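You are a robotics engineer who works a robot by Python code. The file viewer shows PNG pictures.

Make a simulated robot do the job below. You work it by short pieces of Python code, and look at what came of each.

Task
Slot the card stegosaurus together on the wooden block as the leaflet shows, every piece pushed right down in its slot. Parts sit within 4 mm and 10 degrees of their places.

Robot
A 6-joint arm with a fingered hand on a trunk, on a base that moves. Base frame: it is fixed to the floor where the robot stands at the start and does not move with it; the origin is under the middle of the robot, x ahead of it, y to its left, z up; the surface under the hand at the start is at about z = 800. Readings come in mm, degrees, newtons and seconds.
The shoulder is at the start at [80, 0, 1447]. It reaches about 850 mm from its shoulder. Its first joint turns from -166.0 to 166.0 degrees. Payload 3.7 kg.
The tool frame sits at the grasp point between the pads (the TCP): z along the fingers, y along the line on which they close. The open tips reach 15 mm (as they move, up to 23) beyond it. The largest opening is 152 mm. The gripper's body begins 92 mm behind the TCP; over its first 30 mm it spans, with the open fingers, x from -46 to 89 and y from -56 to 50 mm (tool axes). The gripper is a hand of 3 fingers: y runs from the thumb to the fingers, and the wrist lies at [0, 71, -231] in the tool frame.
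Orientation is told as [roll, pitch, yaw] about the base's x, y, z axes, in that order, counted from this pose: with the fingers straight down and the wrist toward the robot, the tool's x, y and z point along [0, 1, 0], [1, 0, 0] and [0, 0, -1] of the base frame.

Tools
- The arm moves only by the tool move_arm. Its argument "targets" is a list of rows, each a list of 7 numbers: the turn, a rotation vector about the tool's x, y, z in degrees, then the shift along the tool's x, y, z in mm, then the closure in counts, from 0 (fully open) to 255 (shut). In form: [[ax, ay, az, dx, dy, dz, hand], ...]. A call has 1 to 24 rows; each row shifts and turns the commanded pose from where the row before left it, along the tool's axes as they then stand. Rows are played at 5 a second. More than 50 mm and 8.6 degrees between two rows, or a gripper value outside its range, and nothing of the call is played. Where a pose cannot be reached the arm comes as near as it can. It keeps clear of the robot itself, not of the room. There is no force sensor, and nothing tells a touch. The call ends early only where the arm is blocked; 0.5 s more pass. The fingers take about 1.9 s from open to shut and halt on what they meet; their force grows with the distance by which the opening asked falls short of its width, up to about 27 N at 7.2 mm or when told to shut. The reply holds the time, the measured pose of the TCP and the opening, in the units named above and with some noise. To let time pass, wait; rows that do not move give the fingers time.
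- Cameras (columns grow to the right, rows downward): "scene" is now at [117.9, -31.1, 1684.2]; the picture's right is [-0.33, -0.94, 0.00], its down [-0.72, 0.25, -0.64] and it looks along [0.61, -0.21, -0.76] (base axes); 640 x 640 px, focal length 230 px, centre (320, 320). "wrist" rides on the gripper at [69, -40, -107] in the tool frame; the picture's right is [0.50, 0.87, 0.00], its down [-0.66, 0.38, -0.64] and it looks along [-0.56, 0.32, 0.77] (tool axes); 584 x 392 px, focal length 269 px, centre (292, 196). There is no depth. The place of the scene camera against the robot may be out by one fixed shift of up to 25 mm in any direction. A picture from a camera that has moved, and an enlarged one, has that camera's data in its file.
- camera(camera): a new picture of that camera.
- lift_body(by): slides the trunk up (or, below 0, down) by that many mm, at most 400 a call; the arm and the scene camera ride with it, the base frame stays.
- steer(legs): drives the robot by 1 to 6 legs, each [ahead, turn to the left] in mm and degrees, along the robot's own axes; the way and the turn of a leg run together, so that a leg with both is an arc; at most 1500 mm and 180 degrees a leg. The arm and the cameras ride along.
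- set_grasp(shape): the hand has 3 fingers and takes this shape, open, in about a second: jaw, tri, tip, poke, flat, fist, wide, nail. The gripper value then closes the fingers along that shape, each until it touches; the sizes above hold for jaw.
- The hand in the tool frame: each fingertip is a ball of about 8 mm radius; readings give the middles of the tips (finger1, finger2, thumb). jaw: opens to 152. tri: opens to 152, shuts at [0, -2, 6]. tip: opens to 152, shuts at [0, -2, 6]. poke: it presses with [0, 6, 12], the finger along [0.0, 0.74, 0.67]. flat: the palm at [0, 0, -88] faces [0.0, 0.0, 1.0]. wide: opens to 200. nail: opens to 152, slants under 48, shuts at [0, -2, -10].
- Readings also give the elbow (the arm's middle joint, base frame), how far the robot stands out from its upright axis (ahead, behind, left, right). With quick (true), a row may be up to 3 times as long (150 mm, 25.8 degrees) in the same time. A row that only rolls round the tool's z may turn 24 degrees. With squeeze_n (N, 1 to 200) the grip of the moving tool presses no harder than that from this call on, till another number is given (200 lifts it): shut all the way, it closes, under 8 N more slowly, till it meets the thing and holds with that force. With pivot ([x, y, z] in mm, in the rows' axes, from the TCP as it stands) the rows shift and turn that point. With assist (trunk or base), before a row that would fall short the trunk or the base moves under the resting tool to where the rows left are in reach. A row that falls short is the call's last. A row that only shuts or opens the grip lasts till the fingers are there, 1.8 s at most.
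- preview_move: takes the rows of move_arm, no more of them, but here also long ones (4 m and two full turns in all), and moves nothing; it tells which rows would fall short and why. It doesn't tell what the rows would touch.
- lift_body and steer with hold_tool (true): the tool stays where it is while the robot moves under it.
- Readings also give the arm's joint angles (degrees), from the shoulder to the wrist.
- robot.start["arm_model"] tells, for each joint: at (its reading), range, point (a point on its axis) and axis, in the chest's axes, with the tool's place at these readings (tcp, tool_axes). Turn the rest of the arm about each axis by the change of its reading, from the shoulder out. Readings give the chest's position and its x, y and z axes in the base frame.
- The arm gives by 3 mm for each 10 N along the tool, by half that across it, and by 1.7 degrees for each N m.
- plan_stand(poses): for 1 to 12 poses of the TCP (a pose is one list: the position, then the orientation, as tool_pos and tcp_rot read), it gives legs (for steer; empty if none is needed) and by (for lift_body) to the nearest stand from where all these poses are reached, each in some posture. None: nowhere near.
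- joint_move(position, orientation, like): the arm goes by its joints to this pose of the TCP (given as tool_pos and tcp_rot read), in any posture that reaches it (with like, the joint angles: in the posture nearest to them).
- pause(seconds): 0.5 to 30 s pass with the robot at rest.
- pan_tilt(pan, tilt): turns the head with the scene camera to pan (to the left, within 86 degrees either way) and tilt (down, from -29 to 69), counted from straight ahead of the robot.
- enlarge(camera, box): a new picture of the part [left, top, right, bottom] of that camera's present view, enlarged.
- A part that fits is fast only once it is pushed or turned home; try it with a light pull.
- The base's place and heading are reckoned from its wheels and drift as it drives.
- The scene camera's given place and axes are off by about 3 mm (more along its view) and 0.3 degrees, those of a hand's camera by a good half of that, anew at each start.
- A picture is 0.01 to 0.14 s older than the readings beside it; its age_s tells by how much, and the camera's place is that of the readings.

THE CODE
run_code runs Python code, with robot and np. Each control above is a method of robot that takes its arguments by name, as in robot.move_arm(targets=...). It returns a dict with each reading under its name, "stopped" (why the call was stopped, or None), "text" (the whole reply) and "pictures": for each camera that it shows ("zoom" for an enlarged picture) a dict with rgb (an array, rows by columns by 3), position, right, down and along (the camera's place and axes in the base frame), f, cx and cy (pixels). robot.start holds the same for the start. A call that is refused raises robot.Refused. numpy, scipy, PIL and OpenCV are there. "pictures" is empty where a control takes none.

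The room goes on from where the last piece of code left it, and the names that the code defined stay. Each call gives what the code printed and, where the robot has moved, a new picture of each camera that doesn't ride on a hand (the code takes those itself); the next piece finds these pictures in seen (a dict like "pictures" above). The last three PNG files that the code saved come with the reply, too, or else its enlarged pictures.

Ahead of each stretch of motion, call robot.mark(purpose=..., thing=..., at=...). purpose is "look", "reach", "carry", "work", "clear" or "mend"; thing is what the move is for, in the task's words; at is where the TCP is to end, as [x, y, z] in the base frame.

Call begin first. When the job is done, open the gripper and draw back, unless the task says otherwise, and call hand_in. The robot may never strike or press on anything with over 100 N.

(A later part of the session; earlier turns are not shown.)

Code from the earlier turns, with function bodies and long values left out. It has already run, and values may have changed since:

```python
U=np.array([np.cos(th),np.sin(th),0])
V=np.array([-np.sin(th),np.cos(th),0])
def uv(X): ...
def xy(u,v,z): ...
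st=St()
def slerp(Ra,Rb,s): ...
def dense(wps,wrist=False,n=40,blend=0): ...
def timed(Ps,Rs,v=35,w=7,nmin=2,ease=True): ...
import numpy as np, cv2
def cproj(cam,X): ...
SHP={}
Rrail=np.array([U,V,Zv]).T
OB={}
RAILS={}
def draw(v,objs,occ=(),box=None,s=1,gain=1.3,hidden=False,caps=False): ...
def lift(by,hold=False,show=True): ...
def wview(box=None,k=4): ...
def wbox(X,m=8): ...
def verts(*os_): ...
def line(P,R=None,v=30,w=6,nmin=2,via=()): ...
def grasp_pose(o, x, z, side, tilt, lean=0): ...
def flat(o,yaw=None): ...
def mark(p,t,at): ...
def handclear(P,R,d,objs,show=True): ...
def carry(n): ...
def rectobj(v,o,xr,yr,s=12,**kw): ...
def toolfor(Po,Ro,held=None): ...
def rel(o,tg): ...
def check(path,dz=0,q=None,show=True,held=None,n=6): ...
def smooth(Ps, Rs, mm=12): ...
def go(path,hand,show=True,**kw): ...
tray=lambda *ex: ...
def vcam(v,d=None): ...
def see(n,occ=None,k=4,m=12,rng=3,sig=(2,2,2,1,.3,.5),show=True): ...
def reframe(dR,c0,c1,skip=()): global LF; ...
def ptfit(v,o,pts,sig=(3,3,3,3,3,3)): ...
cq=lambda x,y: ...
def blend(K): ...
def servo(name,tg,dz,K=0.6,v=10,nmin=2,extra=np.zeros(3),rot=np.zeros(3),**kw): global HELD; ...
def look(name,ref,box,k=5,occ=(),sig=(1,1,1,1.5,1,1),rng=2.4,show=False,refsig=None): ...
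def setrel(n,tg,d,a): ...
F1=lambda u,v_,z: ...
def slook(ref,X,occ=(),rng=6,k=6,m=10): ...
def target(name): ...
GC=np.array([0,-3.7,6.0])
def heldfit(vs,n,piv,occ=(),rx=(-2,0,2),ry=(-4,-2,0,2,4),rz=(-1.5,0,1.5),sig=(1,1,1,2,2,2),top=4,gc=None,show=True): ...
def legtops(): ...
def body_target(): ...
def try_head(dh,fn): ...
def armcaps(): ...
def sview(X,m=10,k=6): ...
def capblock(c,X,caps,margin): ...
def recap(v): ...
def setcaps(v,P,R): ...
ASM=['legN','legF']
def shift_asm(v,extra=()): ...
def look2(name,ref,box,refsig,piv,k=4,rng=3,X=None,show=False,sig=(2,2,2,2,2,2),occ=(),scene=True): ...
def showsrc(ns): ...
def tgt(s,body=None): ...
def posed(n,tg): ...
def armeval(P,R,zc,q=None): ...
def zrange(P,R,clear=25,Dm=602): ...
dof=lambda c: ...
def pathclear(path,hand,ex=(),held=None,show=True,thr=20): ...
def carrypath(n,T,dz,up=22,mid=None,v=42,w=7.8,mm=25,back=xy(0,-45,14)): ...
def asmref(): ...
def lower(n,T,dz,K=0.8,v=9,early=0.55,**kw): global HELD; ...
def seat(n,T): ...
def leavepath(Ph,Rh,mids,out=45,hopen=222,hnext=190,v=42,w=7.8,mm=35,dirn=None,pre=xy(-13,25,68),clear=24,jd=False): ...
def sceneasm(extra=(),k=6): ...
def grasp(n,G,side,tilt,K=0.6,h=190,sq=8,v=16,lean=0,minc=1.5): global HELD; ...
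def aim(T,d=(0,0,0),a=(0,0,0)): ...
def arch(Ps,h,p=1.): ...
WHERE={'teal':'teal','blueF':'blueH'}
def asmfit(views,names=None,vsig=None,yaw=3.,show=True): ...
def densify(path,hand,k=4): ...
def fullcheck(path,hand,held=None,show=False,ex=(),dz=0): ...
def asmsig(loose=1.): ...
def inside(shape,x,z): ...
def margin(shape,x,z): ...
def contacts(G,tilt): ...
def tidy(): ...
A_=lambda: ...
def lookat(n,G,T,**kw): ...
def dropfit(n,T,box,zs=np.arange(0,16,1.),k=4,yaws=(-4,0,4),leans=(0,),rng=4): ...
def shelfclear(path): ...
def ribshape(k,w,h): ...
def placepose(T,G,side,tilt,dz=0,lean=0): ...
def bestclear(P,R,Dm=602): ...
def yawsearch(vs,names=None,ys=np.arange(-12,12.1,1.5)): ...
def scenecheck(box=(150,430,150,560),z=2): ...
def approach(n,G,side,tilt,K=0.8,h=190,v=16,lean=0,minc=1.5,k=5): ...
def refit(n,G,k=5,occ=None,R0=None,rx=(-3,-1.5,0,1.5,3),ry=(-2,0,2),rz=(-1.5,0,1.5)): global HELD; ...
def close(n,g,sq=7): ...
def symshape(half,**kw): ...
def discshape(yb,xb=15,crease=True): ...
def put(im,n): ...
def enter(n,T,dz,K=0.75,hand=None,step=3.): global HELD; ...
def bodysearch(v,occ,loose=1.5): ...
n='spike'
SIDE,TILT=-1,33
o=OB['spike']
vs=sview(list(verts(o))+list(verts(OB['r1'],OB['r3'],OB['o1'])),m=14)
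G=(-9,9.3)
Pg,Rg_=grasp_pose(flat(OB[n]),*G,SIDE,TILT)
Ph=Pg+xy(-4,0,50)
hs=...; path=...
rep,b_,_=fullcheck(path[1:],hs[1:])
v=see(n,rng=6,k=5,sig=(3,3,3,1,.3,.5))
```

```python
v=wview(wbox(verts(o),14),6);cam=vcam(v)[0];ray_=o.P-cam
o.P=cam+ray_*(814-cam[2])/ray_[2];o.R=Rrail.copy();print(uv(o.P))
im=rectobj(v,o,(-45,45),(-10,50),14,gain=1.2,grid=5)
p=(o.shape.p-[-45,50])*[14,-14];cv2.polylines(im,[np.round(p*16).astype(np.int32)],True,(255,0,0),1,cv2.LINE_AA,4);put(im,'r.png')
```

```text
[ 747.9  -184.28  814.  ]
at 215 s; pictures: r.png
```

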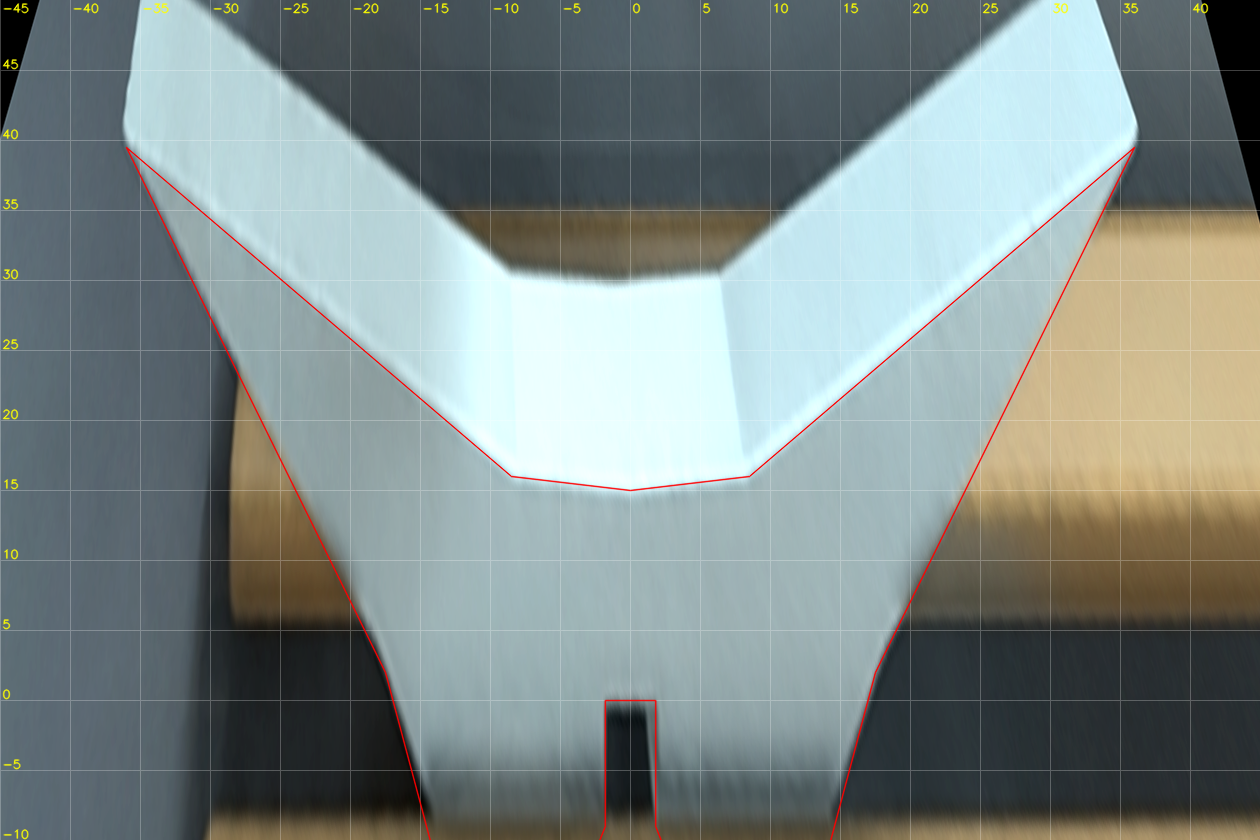

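```python
SHP['spike']=o.shape=symshape([(1.8,0),(1.8,-8),(3.4,-12),(13.5,-12),(17.2,2),(36,40),(8.2,16),(0,15)],crease=True)
for k,s_ in (('r2R',-4.6),('r2L',4.6)): RAILS[k].P=RAILS[k].P+V*((o.P-RAILS[k].P)@V+s_)
G=(-9,9.6);Pg,Rg_=grasp_pose(flat(o),*G,SIDE,TILT)
for c in (205,212,218,225,235,250): print(c,handclear(Pg,Rg_,dof(c),{**{k:RAILS[k] for k in ('r2R','r2L')},'spike':o}))
```

```text
205 {'r2R': (0.4, 30), 'floor': (2.2, 0), 'spike': (6.3, 0), 'r2L': (9.0, 30)}
212 {'r2R': (0.1, 30), 'floor': (3.2, 0), 'spike': (5.2, 0), 'r2L': (8.3, 30)}
218 {'r2R': (0.1, 30), 'floor': (4.0, 0), 'spike': (4.2, 0), 'r2L': (7.7, 30)}
225 {'r2R': (0.2, 30), 'spike': (3.0, 0), 'floor': (5.0, 0), 'r2L': (7.2, 30)}
235 {'spike': (0.8, 60), 'r2R': (0.9, 30), 'floor': (6.4, 0), 'r2L': (6.7, 30)}
250 {'spike': (-3.7, 60), 'r2R': (2.6, 30), 'r2L': (6.4, 30), 'floor': (8.5, 0)}
at 215 s; pictures: none, as the robot has not moved
```

```python
G=(-9.5,10.3)
def approach(n,G,side,tilt,K=0.8,h=190,v=16,lean=0,minc=1.5,k=5,sig=(1.5,1.5,1.5,1,.3,.5)):
    off=K*(st.P-st.Pc);Pg,R=grasp_pose(flat(OB[n]),*G,side,tilt,lean)
    z0=(st.Pc-(Pg-off))[2];path=line(Pg-off,R,v=v,via=[(Pg-off+(st.Pc-Pg+off)*[0,0,.8]+U*((st.Pc-Pg+off)@U)*.8,R)]);rep,_=check(path,show=False);assert rep[:,4].max()==0 and rep[:,3].max()<606
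    b,_=pathclear([(P+off,R_) for P,R_ in path],h);assert all(c[0]>minc for c in b.values())
    r=go(path,h,show=False);assert r is not None
    o=OB[n];v=see(n,rng=2.5,k=k,show=False,sig=sig);g=o.R.T@(st.P+st.R@GC-o.P)
    print('grip point on piece',g,'wanted',G,'P-cmd',uv(st.P-st.Pc),'piece',uv(o.P));put(draw(v,[o],tray(),gain=1.3),'w.png');return g
g=approach(n,G,SIDE,TILT,h=212,v=13)
```

```text
rows 6 maxD 499.4 viol 0.0 leaf 193 wall 344 elbowz 944 jump 3
  hand {'floor': (3.9, 5, 0), 'spike': (4.6, 2, 30), 'r1': (13.4, 5, 80)} | piece 
grip point on piece [-8.33  0.15 10.27] wanted (-9.5, 10.3) P-cmd [ 1.08 -3.1  -0.6 ] piece [ 747.73 -183.51  815.07]
at 217 s; pictures: scene, w.png
```

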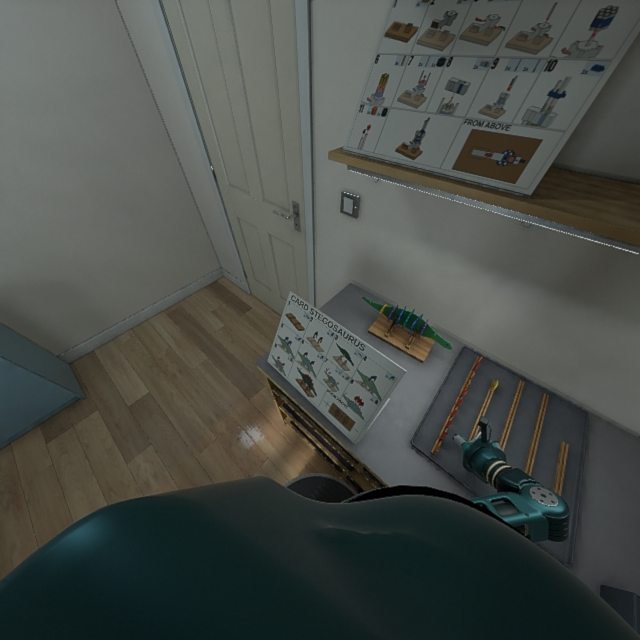

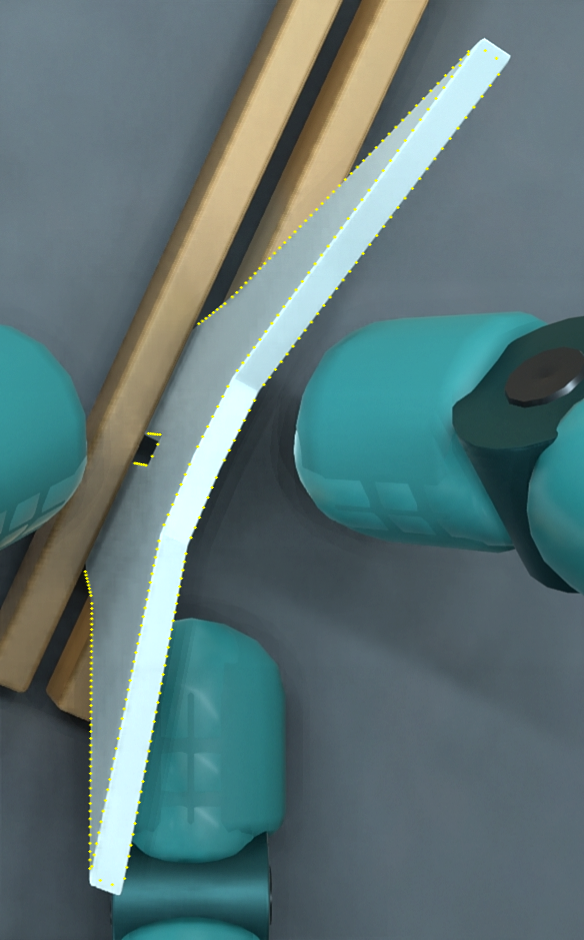

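```python
G=close(n,g,sq=7)
T=tgt('spike');Pt,Rt=toolfor(*T);oo={k:OB[k] for k in ASM}
for dz in (7,8,9,10,18,34):
    P2,R2=toolfor(*aim(T,(0,0,dz)));print(dz,bestclear(P2,R2,603.5),handclear(P2,R2,8,oo),handclear(P2,R2,dof(228),oo))
```

```text
t 218.0 P [ 736.52 -187.41  830.42] P-cmd [ 1.48 -3.48 -0.54] rot-cmd [-0.22 -0.    0.07] w 3.4 tips [[5.4, 3.1, 5.1], [-7.9, 4.7, 5.6], [-0.2, -12.8, 6.7]] q [41.5, 14.0, 0.0, 82.3, 50.2, -99.7, 44.6] chest [ 242.31  -15.06 1353.5 ]
scores [6.53, 6.53, 6.52, 6.52] grip in tool [ 0.09 -4.33  6.14] turned [ 5.09 -0.74 -0.18]
grip point [-8.48 -0.62 10.39] [ 4.97 -0.81 -0.19]
7 (28, 1296, 603, 25) {'body': (0.9, 60)} {'body': (0.3, 60)}
8 (28, 1296, 603, 25) {'body': (1.5, 60)} {'body': (0.9, 60)}
9 (28, 1296, 603, 26) {'body': (2.2, 60)} {'body': (1.4, 60)}
10 (32, 1300, 603, 24) {'body': (2.9, 60)} {'body': (2.1, 60)}
18 (40, 1308, 603, 24) {'body': (9.6, 60)} {'body': (8.6, 60)}
34 (55, 1324, 603, 25) {} {}
at 218 s; pictures: scene, w.png
```

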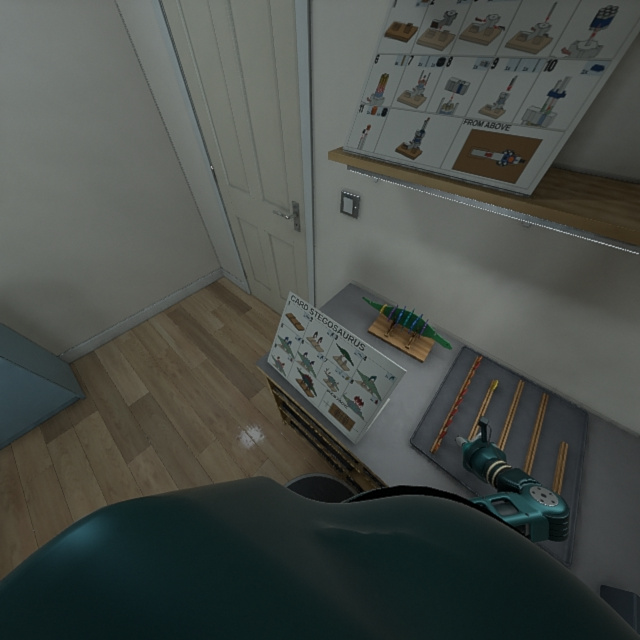

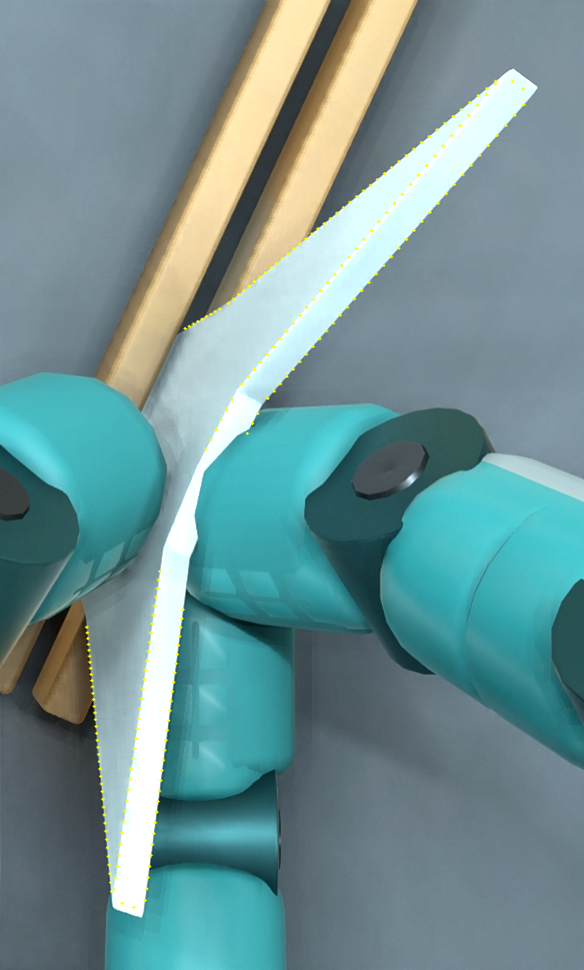

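```python
mark('carry','white spike',Pt+[0,0,8])
Ps,Rs=smooth(*dense([(st.Pc,st.Rc),(st.Pc+[0,0,30],st.Rc),(st.Pc+xy(45,45,75),st.Rc)]),mm=14)
path=timed(Ps,Rs,v=25);rep,b_,bh=fullcheck(path,255,n);assert rep[:,4].max()==0
r=go(path,255);carry(n);G=refit(n,G,rx=(-4,-2,0,2,4,6),rz=(-3,0,3))
```

```text
rows 7 maxD 494.5 viol 0.0 leaf 149 wall 285 elbowz 944 jump 4
  hand {'floor': (12.6, 0, 0), 'r1': (17.2, 0, 80)} | piece {}
t 219.9 P [ 781.81 -141.73  905.77] P-cmd [ 1.77 -2.8  -0.2 ] rot-cmd [-0.01 -0.25  0.08] w 2.2 tips [[6.2, 2.9, 4.8], [-6.5, 3.9, 6.6], [0.5, -12.3, 7.2]] q [32.3, 17.0, 0.0, 94.4, 51.8, -102.1, 62.4] chest [ 242.25  -14.76 1353.5 ]
scores [4.53, 3.38, 3.14, 2.56] grip in tool [-0.31 -3.86  5.99] turned [-7.86  2.44  0.65]
grip point [-8.22 -0.17 10.54] [-2.67  1.36  0.51]
at 220 s; pictures: scene, w.png
```

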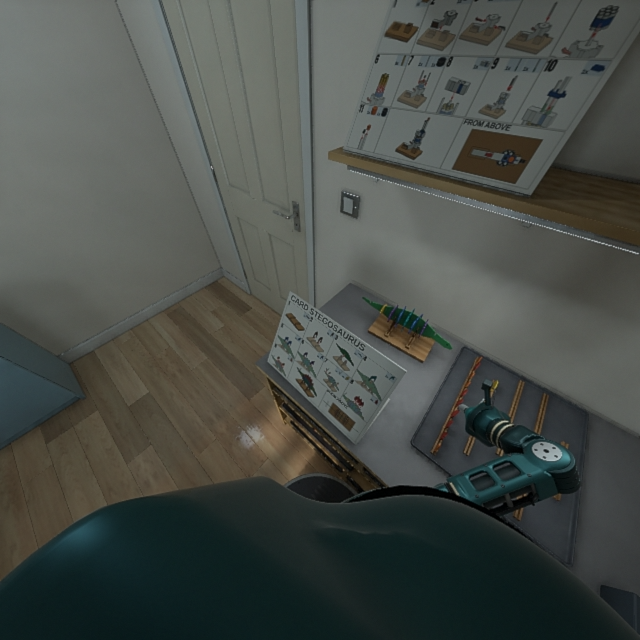

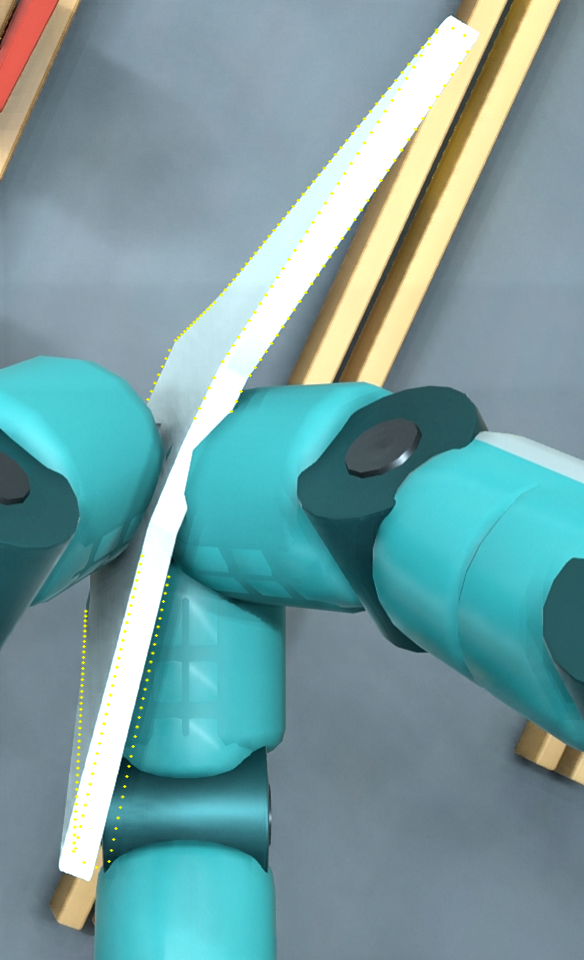

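```python
SHP['spike']=o.shape=symshape([(1.8,0),(1.8,-8),(3.4,-12),(13.5,-12),(17.2,2),(36.6,40.8),(8.2,16),(0,15)],crease=True)
G=refit(n,G,rx=(-3,-2,-1,0,1),rz=(-3,-2,-1,0,1),ry=(-2,0))
```

```text
scores [5.88, 5.88, 5.88, 5.87] grip in tool [-0.01 -3.69  7.17] turned [-1.07 -2.47 -0.16]
grip point [-8.84 -0.05 11.54] [-3.73 -1.11  0.43]
at 220 s; pictures: w.png
```

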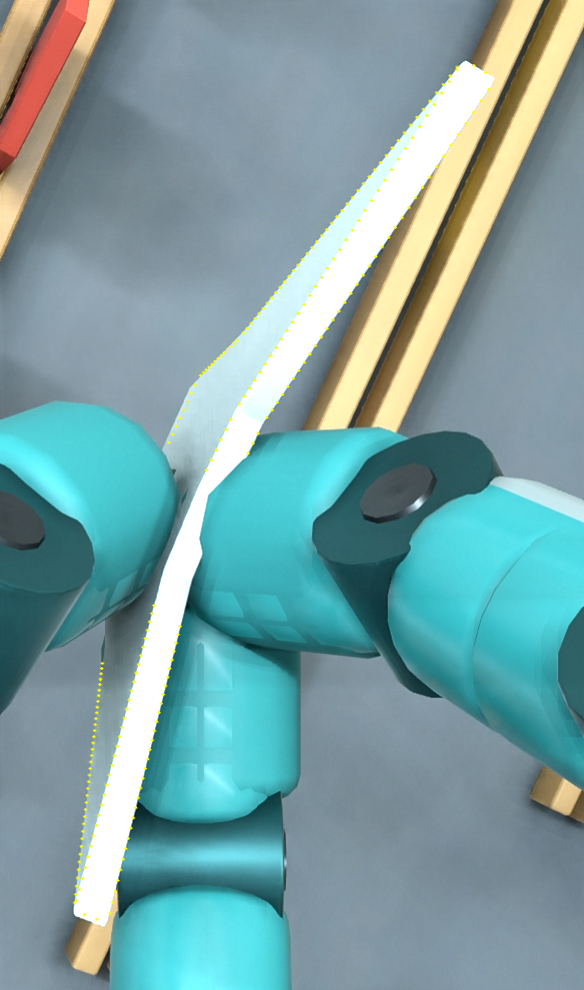

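```python
TS=lambda dz=0,lx=-1.0:aim(tgt('spike'),(0,0,dz),(lx,0,0))
for dz in (6,7,8,17,34,50):
    P2,R2=toolfor(*TS(dz));print(dz,bestclear(P2,R2,603),[(zc,(lambda e:e and np.round(e[:3]).tolist())(armeval(P2,R2,zc))) for zc in (1330,1340,1353)],handclear(P2,R2,8,oo),handclear(P2,R2,dof(228),oo))
```

```text
6 (27, 1320, 603, 26) [(1330, [606.0, 18.0, 40.0]), (1340, None), (1353, None)] {'body': (1.5, 0)} {'body': (1.5, 60)}
7 (27, 1320, 602, 26) [(1330, [606.0, 19.0, 39.0]), (1340, None), (1353, None)] {'body': (2.2, 60)} {'body': (2.1, 60)}
8 (26, 1320, 602, 27) [(1330, [605.0, 20.0, 39.0]), (1340, None), (1353, None)] {'body': (2.8, 60)} {'body': (2.8, 60)}
17 (39, 1332, 603, 25) [(1330, [602.0, 26.0, 36.0]), (1340, [606.0, 19.0, 49.0]), (1353, None)] {'body': (10.4, 60)} {'body': (10.4, 60)}
34 (54, 1348, 603, 26) [(1330, [597.0, 33.0, 38.0]), (1340, [600.0, 29.0, 46.0]), (1353, [604.0, 23.0, 60.0])] {} {}
50 (70, 1364, 602, 26) [(1330, [592.0, 37.0, 42.0]), (1340, [595.0, 35.0, 49.0]), (1353, [599.0, 31.0, 60.0])] {} {}
at 220 s; pictures: none, as the robot has not moved
```

```python
Pt,Rt=toolfor(*TS(0));Ph=Pt+[0,0,64]
Ps,Rs=smooth(*dense([(st.Pc,st.Rc),(xy(935,-20,1000),slerp(st.Rc,Rt,.5)),(xy(962,170,1015),Rt),(Ph+xy(0,-25,18),Rt),(Ph,Rt)],wrist=True),mm=40)
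path=timed(Ps,Rs,v=40);rep,b_,bh=fullcheck(path,255,n,show=True);assert rep[:,5].min()>25 and rep[:,4].max()==0
r=go(path,255);carry(n)
G=refit(n,G,rx=(-2,0,2),rz=(-1.5,0,1.5),ry=(-1.5,0,1.5),occ=list(asmref().values()))
v,vs=lookat(n,G,lambda:tgt('spike'),box=[150,30,584,330],hf=False,k=4,scene=True)
```

```text
u v z  D viol leaf wall elbowz | joints
   [789, -132, 911, 463, 0, 144, 275, 956, 30, 17, 95, 51, -101, 64]
   [834, -97, 939, 473, 0, 123, 230, 972, 23, 23, 92, 50, -98, 71]
   [888, -56, 971, 496, 0, 124, 176, 999, 16, 31, 85, 48, -95, 76]
   [934, -6, 999, 521, 0, 100, 130, 1030, 10, 39, 76, 46, -90, 79]
   [947, 66, 1007, 527, 0, 62, 116, 1039, 1, 41, 73, 43, -85, 84]
   [958, 140, 1013, 541, 0, 38, 106, 1053, -6, 45, 68, 40, -79, 88]
   [958, 214, 1010, 557, 0, 39, 106, 1068, -14, 48, 61, 37, -71, 91]
   [952, 288, 999, 578, 0, 53, 111, 1087, -22, 52, 50, 34, -62, 93]
   [951, 322, 984, 595, 0, 63, 113, 1110, -25, 57, 37, 35, -53, 90]
   [951, 322, 984, 595, 0, 63, 113, 1110, -25, 57, 37, 35, -53, 90]
  rows 17 maxD 594.9 viol 0.0 leaf 36 wall 104 elbowz 956 jump 7
  hand {} | piece {}
t 223.7 P [951.91 323.51 984.47] P-cmd [0.77 1.39 0.74] rot-cmd [-0.1  -0.24 -0.05] w 1.7 tips [[6.2, 2.9, 4.8], [-6.5, 3.9, 6.6], [0.5, -12.3, 7.2]] q [-24.8, 57.1, 0.0, 36.1, 35.1, -52.6, 90.2] chest [ 242.23  -14.67 1353.5 ]
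scores [4.59, 4.59, 4.58, 4.57] grip in tool [ 0.3  -3.67  6.05] turned [-0.22  0.09  0.1 ]
grip point [-9.12  0.04 11.42] [-1.3  -0.42  3.4 ]
scene shift at objects [-1.56  2.61  0.68]
view err [-1.12  1.57  0.25] [ 0.02 -0.04  0.07] P-cmd [-0.21  2.99  0.98] | grip [ 0.02 -3.7   5.88] pts 189
  REL [ 0.66  2.15 65.18] [-1.29  0.1  -0.04] body [-0.21 -0.66  0.1 ] [-0.3  -0.01  0.38]
at 224 s; pictures: scene, w.png, s.png
```

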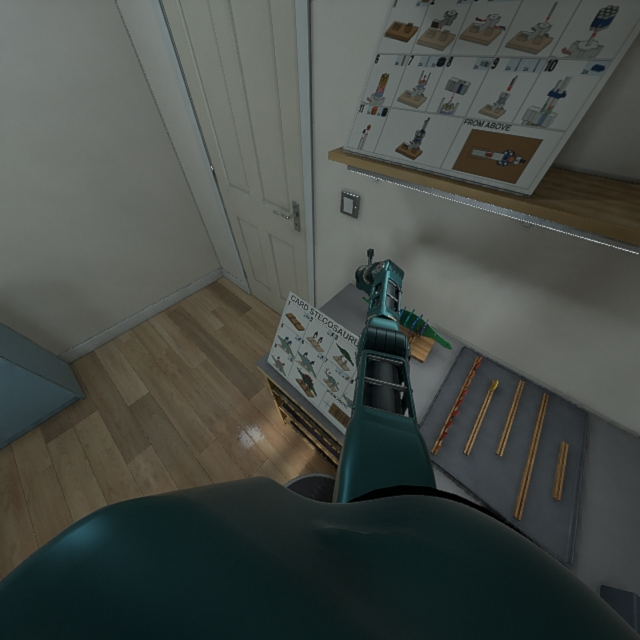

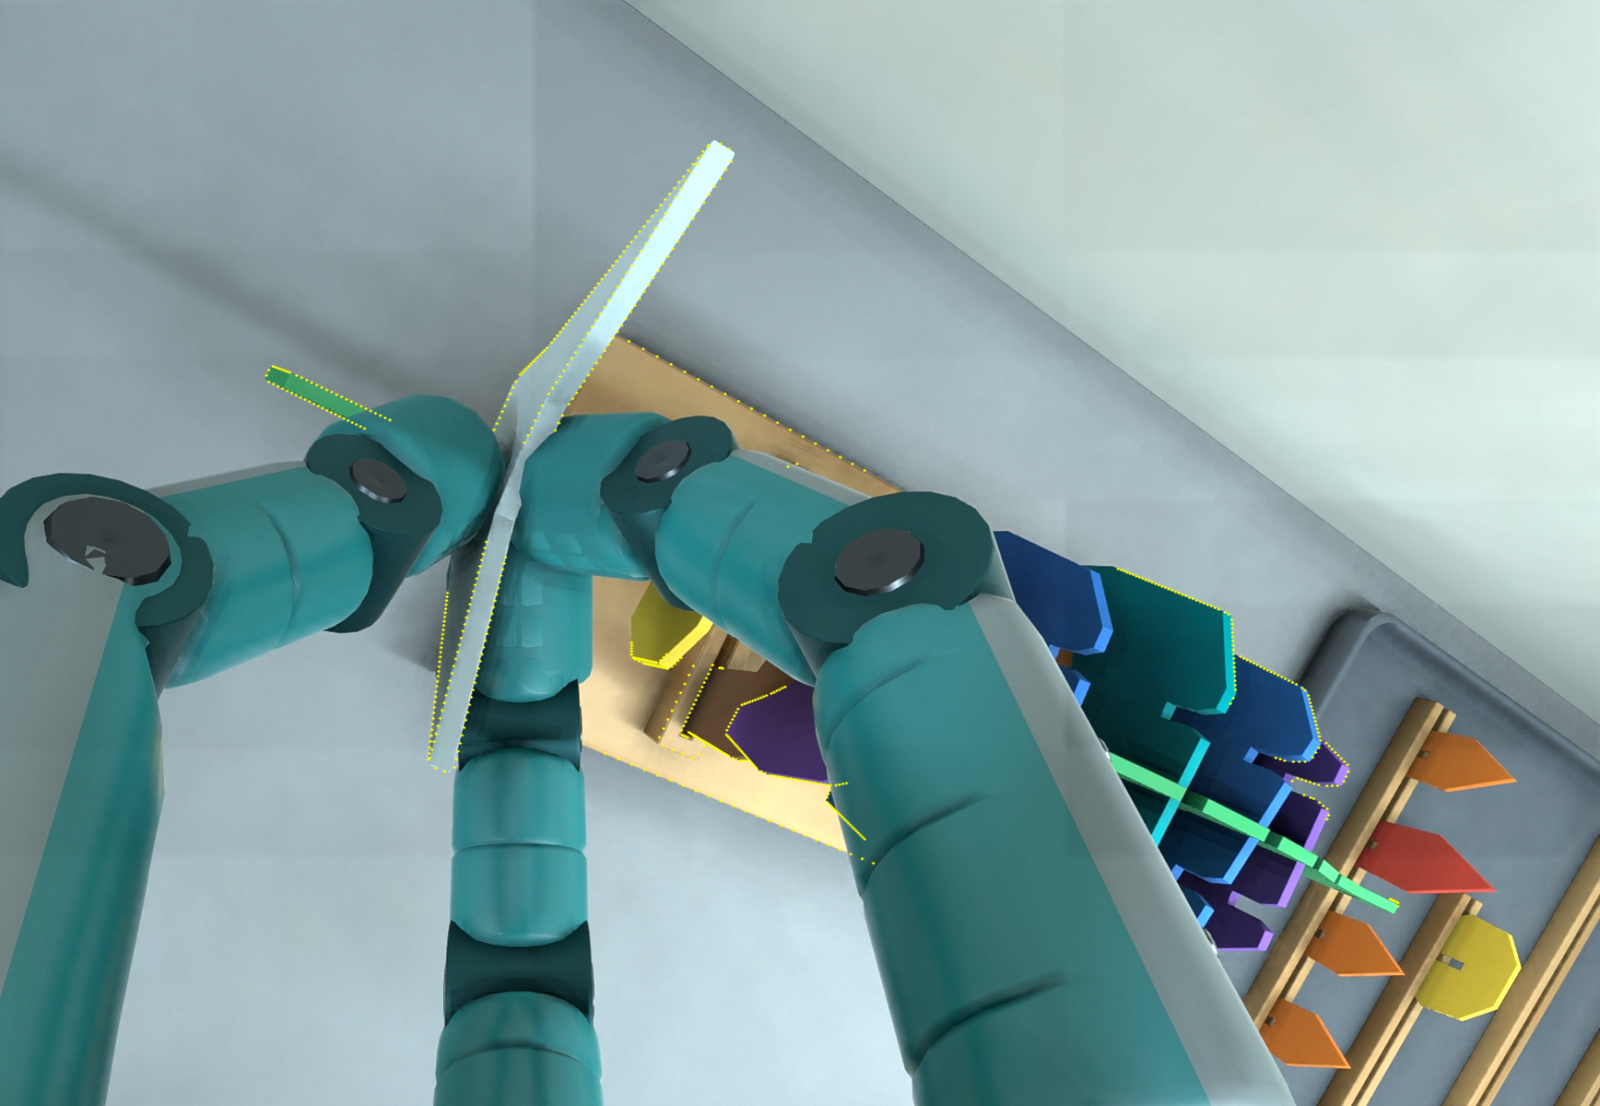

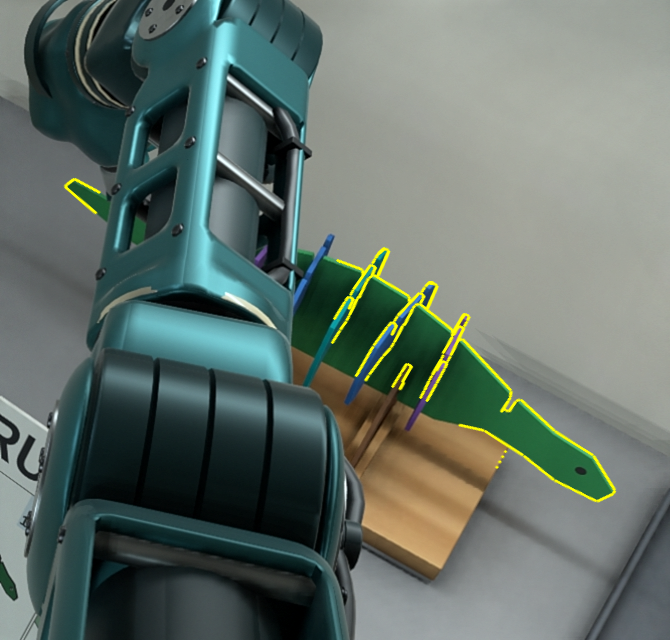

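```python
print(np.round(armeval(st.Pc-[0,0,33],st.Rc,st.chest[2]-33)[:3]))
r=lift(-33);carry(n)
v,vs=lookat(n,G,lambda:tgt('spike'),box=[150,30,584,330],hf=False,k=4,scene=True)
```

```text
[595.  35.  30.]
t 224.7 P [952.42 322.58 952.13] P-cmd [1.29 0.45 1.4 ] rot-cmd [-0.2  -0.25  0.01] w 2.4 tips [[6.2, 2.9, 4.8], [-6.5, 3.9, 6.6], [0.5, -12.3, 7.2]] q [-24.8, 56.7, 0.0, 36.9, 35.0, -53.0, 90.4] chest [ 242.68  -14.37 1318.5 ]
scene shift at objects [-2.6   3.54  1.88]
view err [-1.85  2.59 -0.32] [-0.02 -0.08 -0.02] P-cmd [-0.39  2.99  1.09] | grip [-0.04 -3.7   5.7 ] pts 201
  REL [ 0.17  1.74 32.59] [-2.19 -1.41 -0.6 ] body [-0.11 -0.38  0.11] [-0.18 -0.02  0.23]
at 225 s; pictures: scene, w.png, s.png
```

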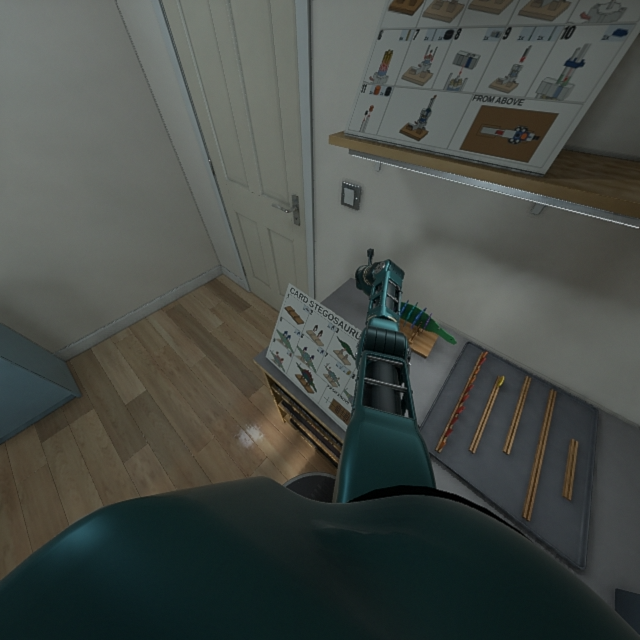

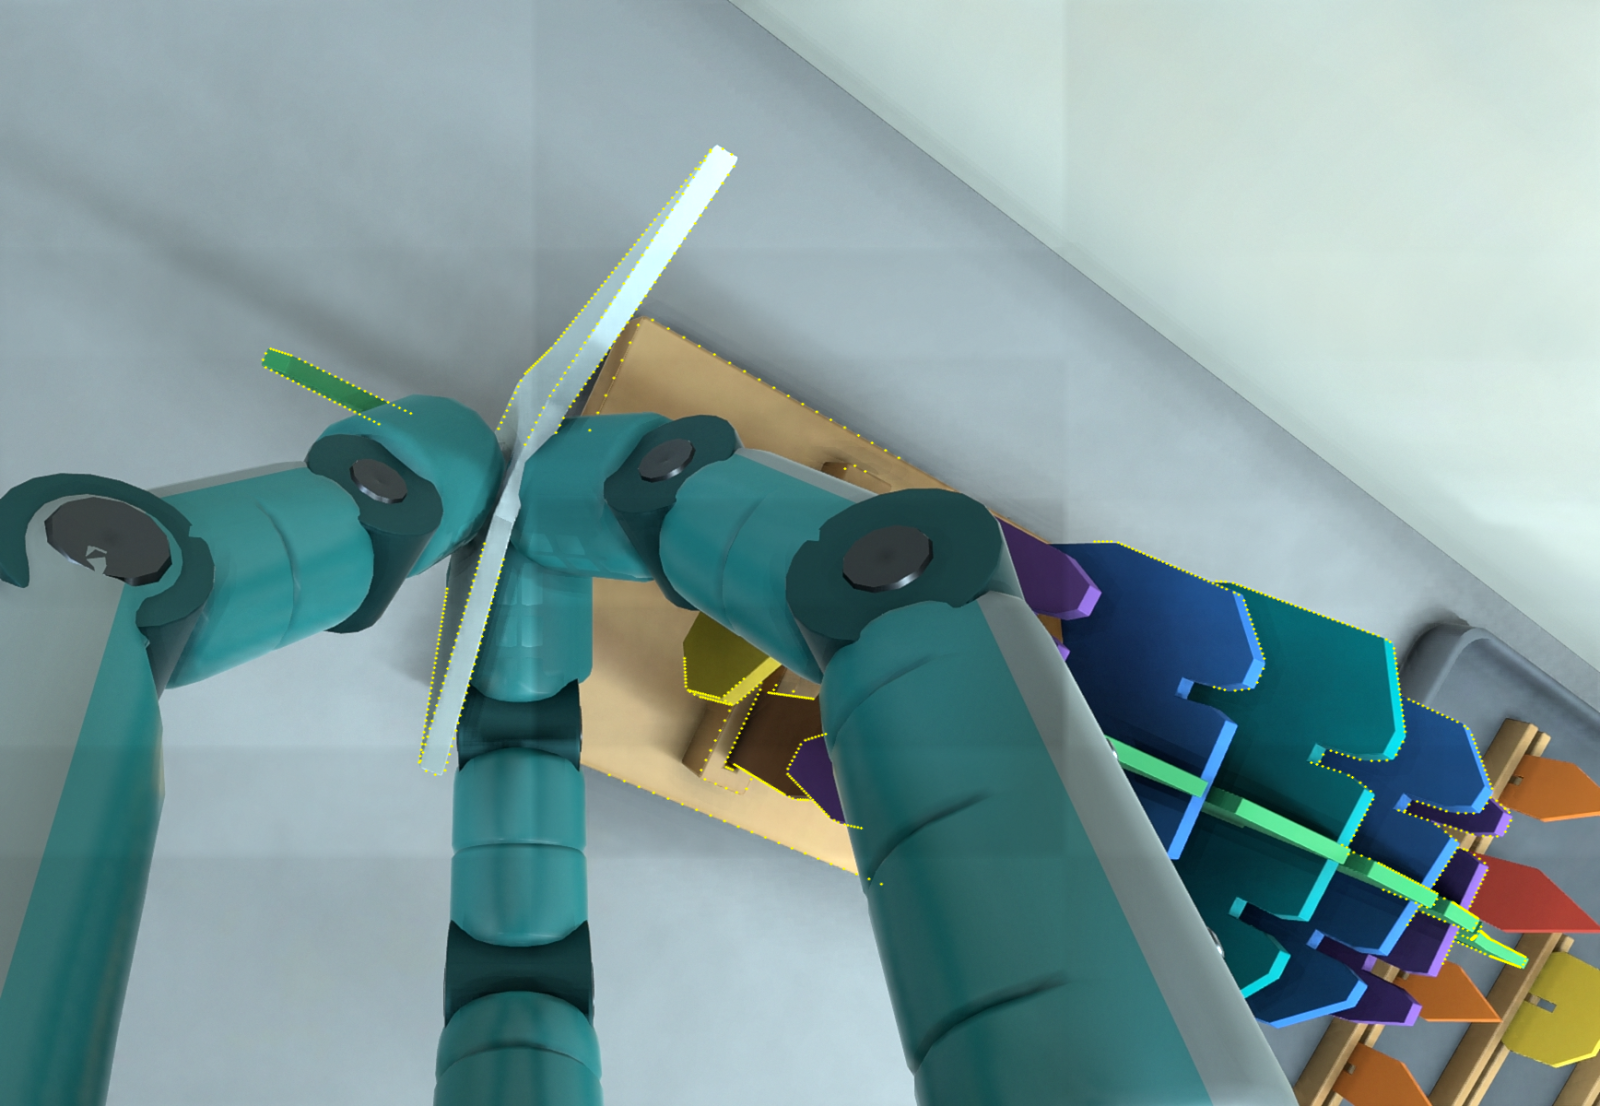

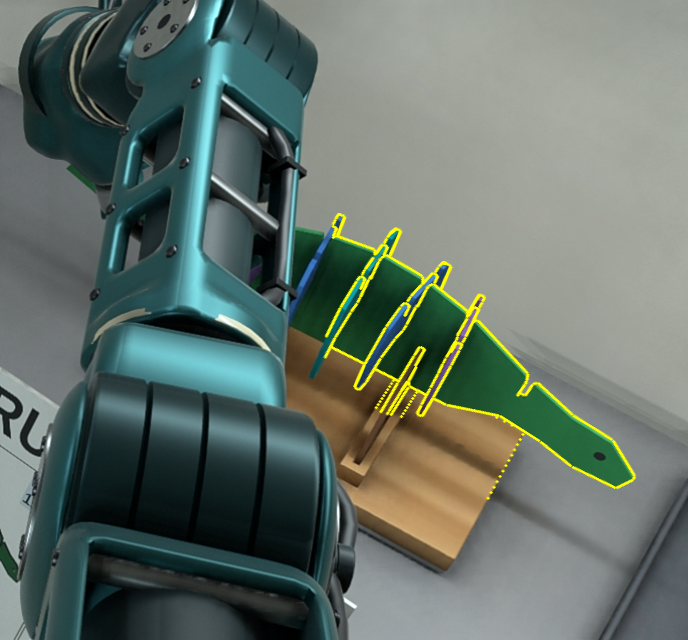

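```python
lower(n,aim(tgt('spike'),a=(-1,-0.3,0)),16.5,K=0.85,early=0.3,v=6)
G=refit(n,G,rx=(-2,0,2),rz=(-1.5,0,1.5),ry=(-1.5,0,1.5),occ=list(asmref().values()))
v,vs=lookat(n,G,lambda:tgt('spike'),box=[150,30,584,330],hf=False,k=5)
a=draw(v,[OB['body'],o],gain=1.5);c_=cproj(vcam(v),OB['body'].P+OB['body'].R@[185,0,25]).astype(int);put(cv2.resize(a[max(c_[1]-200,0):c_[1]+200,max(c_[0]-200,0):c_[0]+400],None,fx=2,fy=2,interpolation=cv2.INTER_CUBIC),'w0.png')
```

```text
rows 5 maxD 600.0 viol 0.0 leaf 28 wall 126 elbowz 1075 jump 2
t 226.2 P [953.19 319.97 936.58] P-cmd [ 2.2  -3.26  0.69] rot-cmd [ 0.03 -0.1  -0.09] w 2.5 tips [[6.2, 2.9, 4.8], [-6.5, 3.9, 6.6], [0.5, -12.3, 7.2]] q [-24.0, 58.4, 0.0, 30.1, 39.5, -50.0, 85.4] chest [ 242.97  -14.31 1318.6 ]
scores [4.39, 4.39, 4.39, 4.39] grip in tool [ 0.03 -3.67  5.8 ] turned [0.56 0.57 0.28]
grip point [-9.04  0.05 11.23] [-0.37 -0.02  3.49]
view err [-1.17  2.7   0.06] [ 0.03 -0.05 -0.02] P-cmd [ 1.13 -0.5   0.73] | grip [-0.   -3.63  6.05] pts 200
  REL [ 1.03 -0.67 17.08] [-0.42  0.02  0.18] body [ 0.39 -0.39  0.08] [-0.12 -0.03  0.22]
at 226 s; pictures: scene, w.png, w0.png
```

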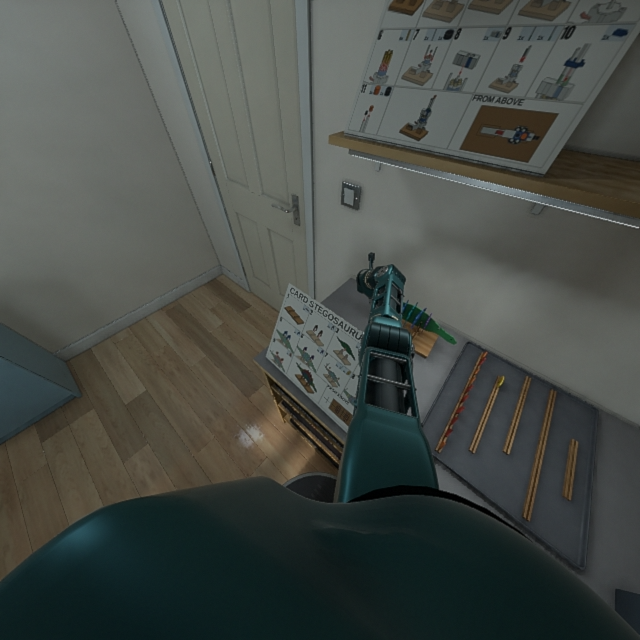

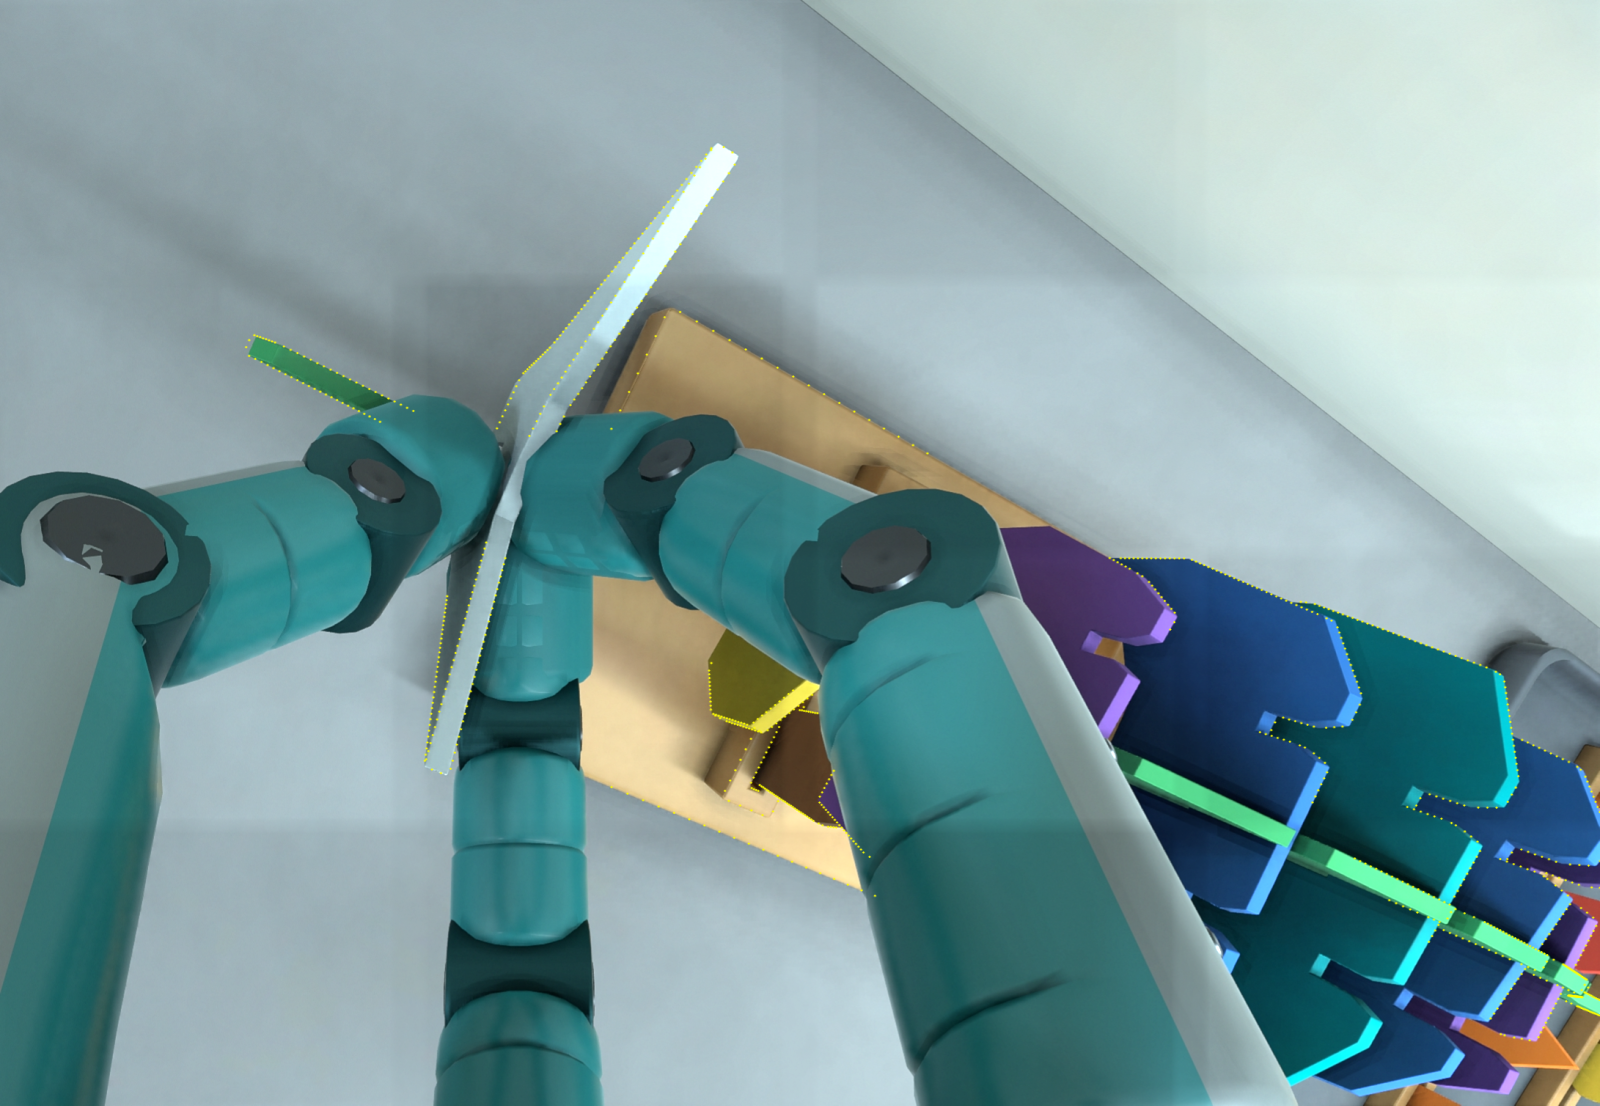

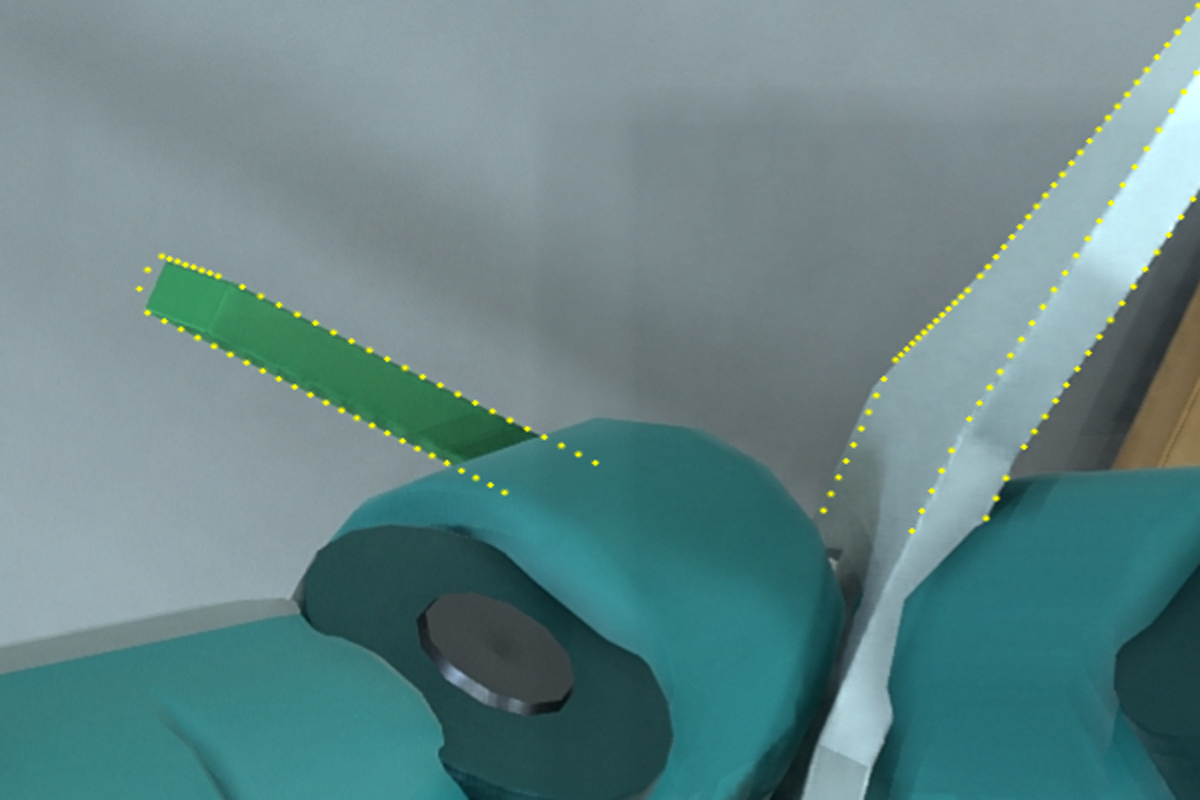

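```python
print([(k,rel(OB[k],tgt(WHERE[k]))[0].round(2)) for k in WHERE])
b=OB['body'];b.P=b.P-b.R[:,0]*0.5
mark('work','white spike: into its slot',toolfor(*TS(6.5))[0])
enter(n,aim(tgt('spike'),a=(-0.5,0,0.1)),6.3,K=0.75)
G=refit(n,G,rx=(-2,0,2),rz=(-1.5,0,1.5),ry=(-3,-1.5,0,1.5),occ=list(asmref().values()))
v,vs=lookat(n,G,lambda:tgt('spike'),box=[150,30,584,330],hf=False,k=4)
```

```text
[('teal', array([-0.34, -0.02,  0.06])), ('blueF', array([-0.08, -0.12, -0.07])), ('blueN', array([-0.03, -0.46,  0.  ])), ('purN', array([-0.17, -0.21, -0.05])), ('purF', array([-0.15, -0.41, -0.11])), ('yelN', array([ 0.18, -0.46, -0.06]))]
  rows 5 maxD 602.5 viol 0.0 leaf 26 wall 126 elbowz 1079 jump 1
t 227.7 P [951.93 320.03 926.23] P-cmd [ 0.83 -2.91  0.38] rot-cmd [-0.03  0.1   0.07] w 2.6 tips [[6.2, 2.9, 4.8], [-6.5, 3.9, 6.6], [0.5, -12.3, 7.2]] q [-24.0, 58.5, 0.0, 27.4, 41.0, -48.0, 83.1] chest [ 242.87  -14.33 1318.6 ]
scores [4.46, 4.45, 4.45, 4.44] grip in tool [-0.05 -3.67  5.96] turned [ 0.02 -0.49  0.11]
grip point [-8.98  0.03 11.23] [-0.44 -0.52  3.58]
view err [-2.21  0.89 -0.61] [ 0.28 -0.14  0.03] P-cmd [-1.05 -1.4  -0.38] | grip [ 0.01 -3.66  6.03] pts 197
  REL [-1.69 -0.67  6.08] [-0.24 -0.6   0.47] body [-0.58 -0.61  0.08] [-0.14 -0.03  0.08]
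at 228 s; pictures: scene, w.png
```

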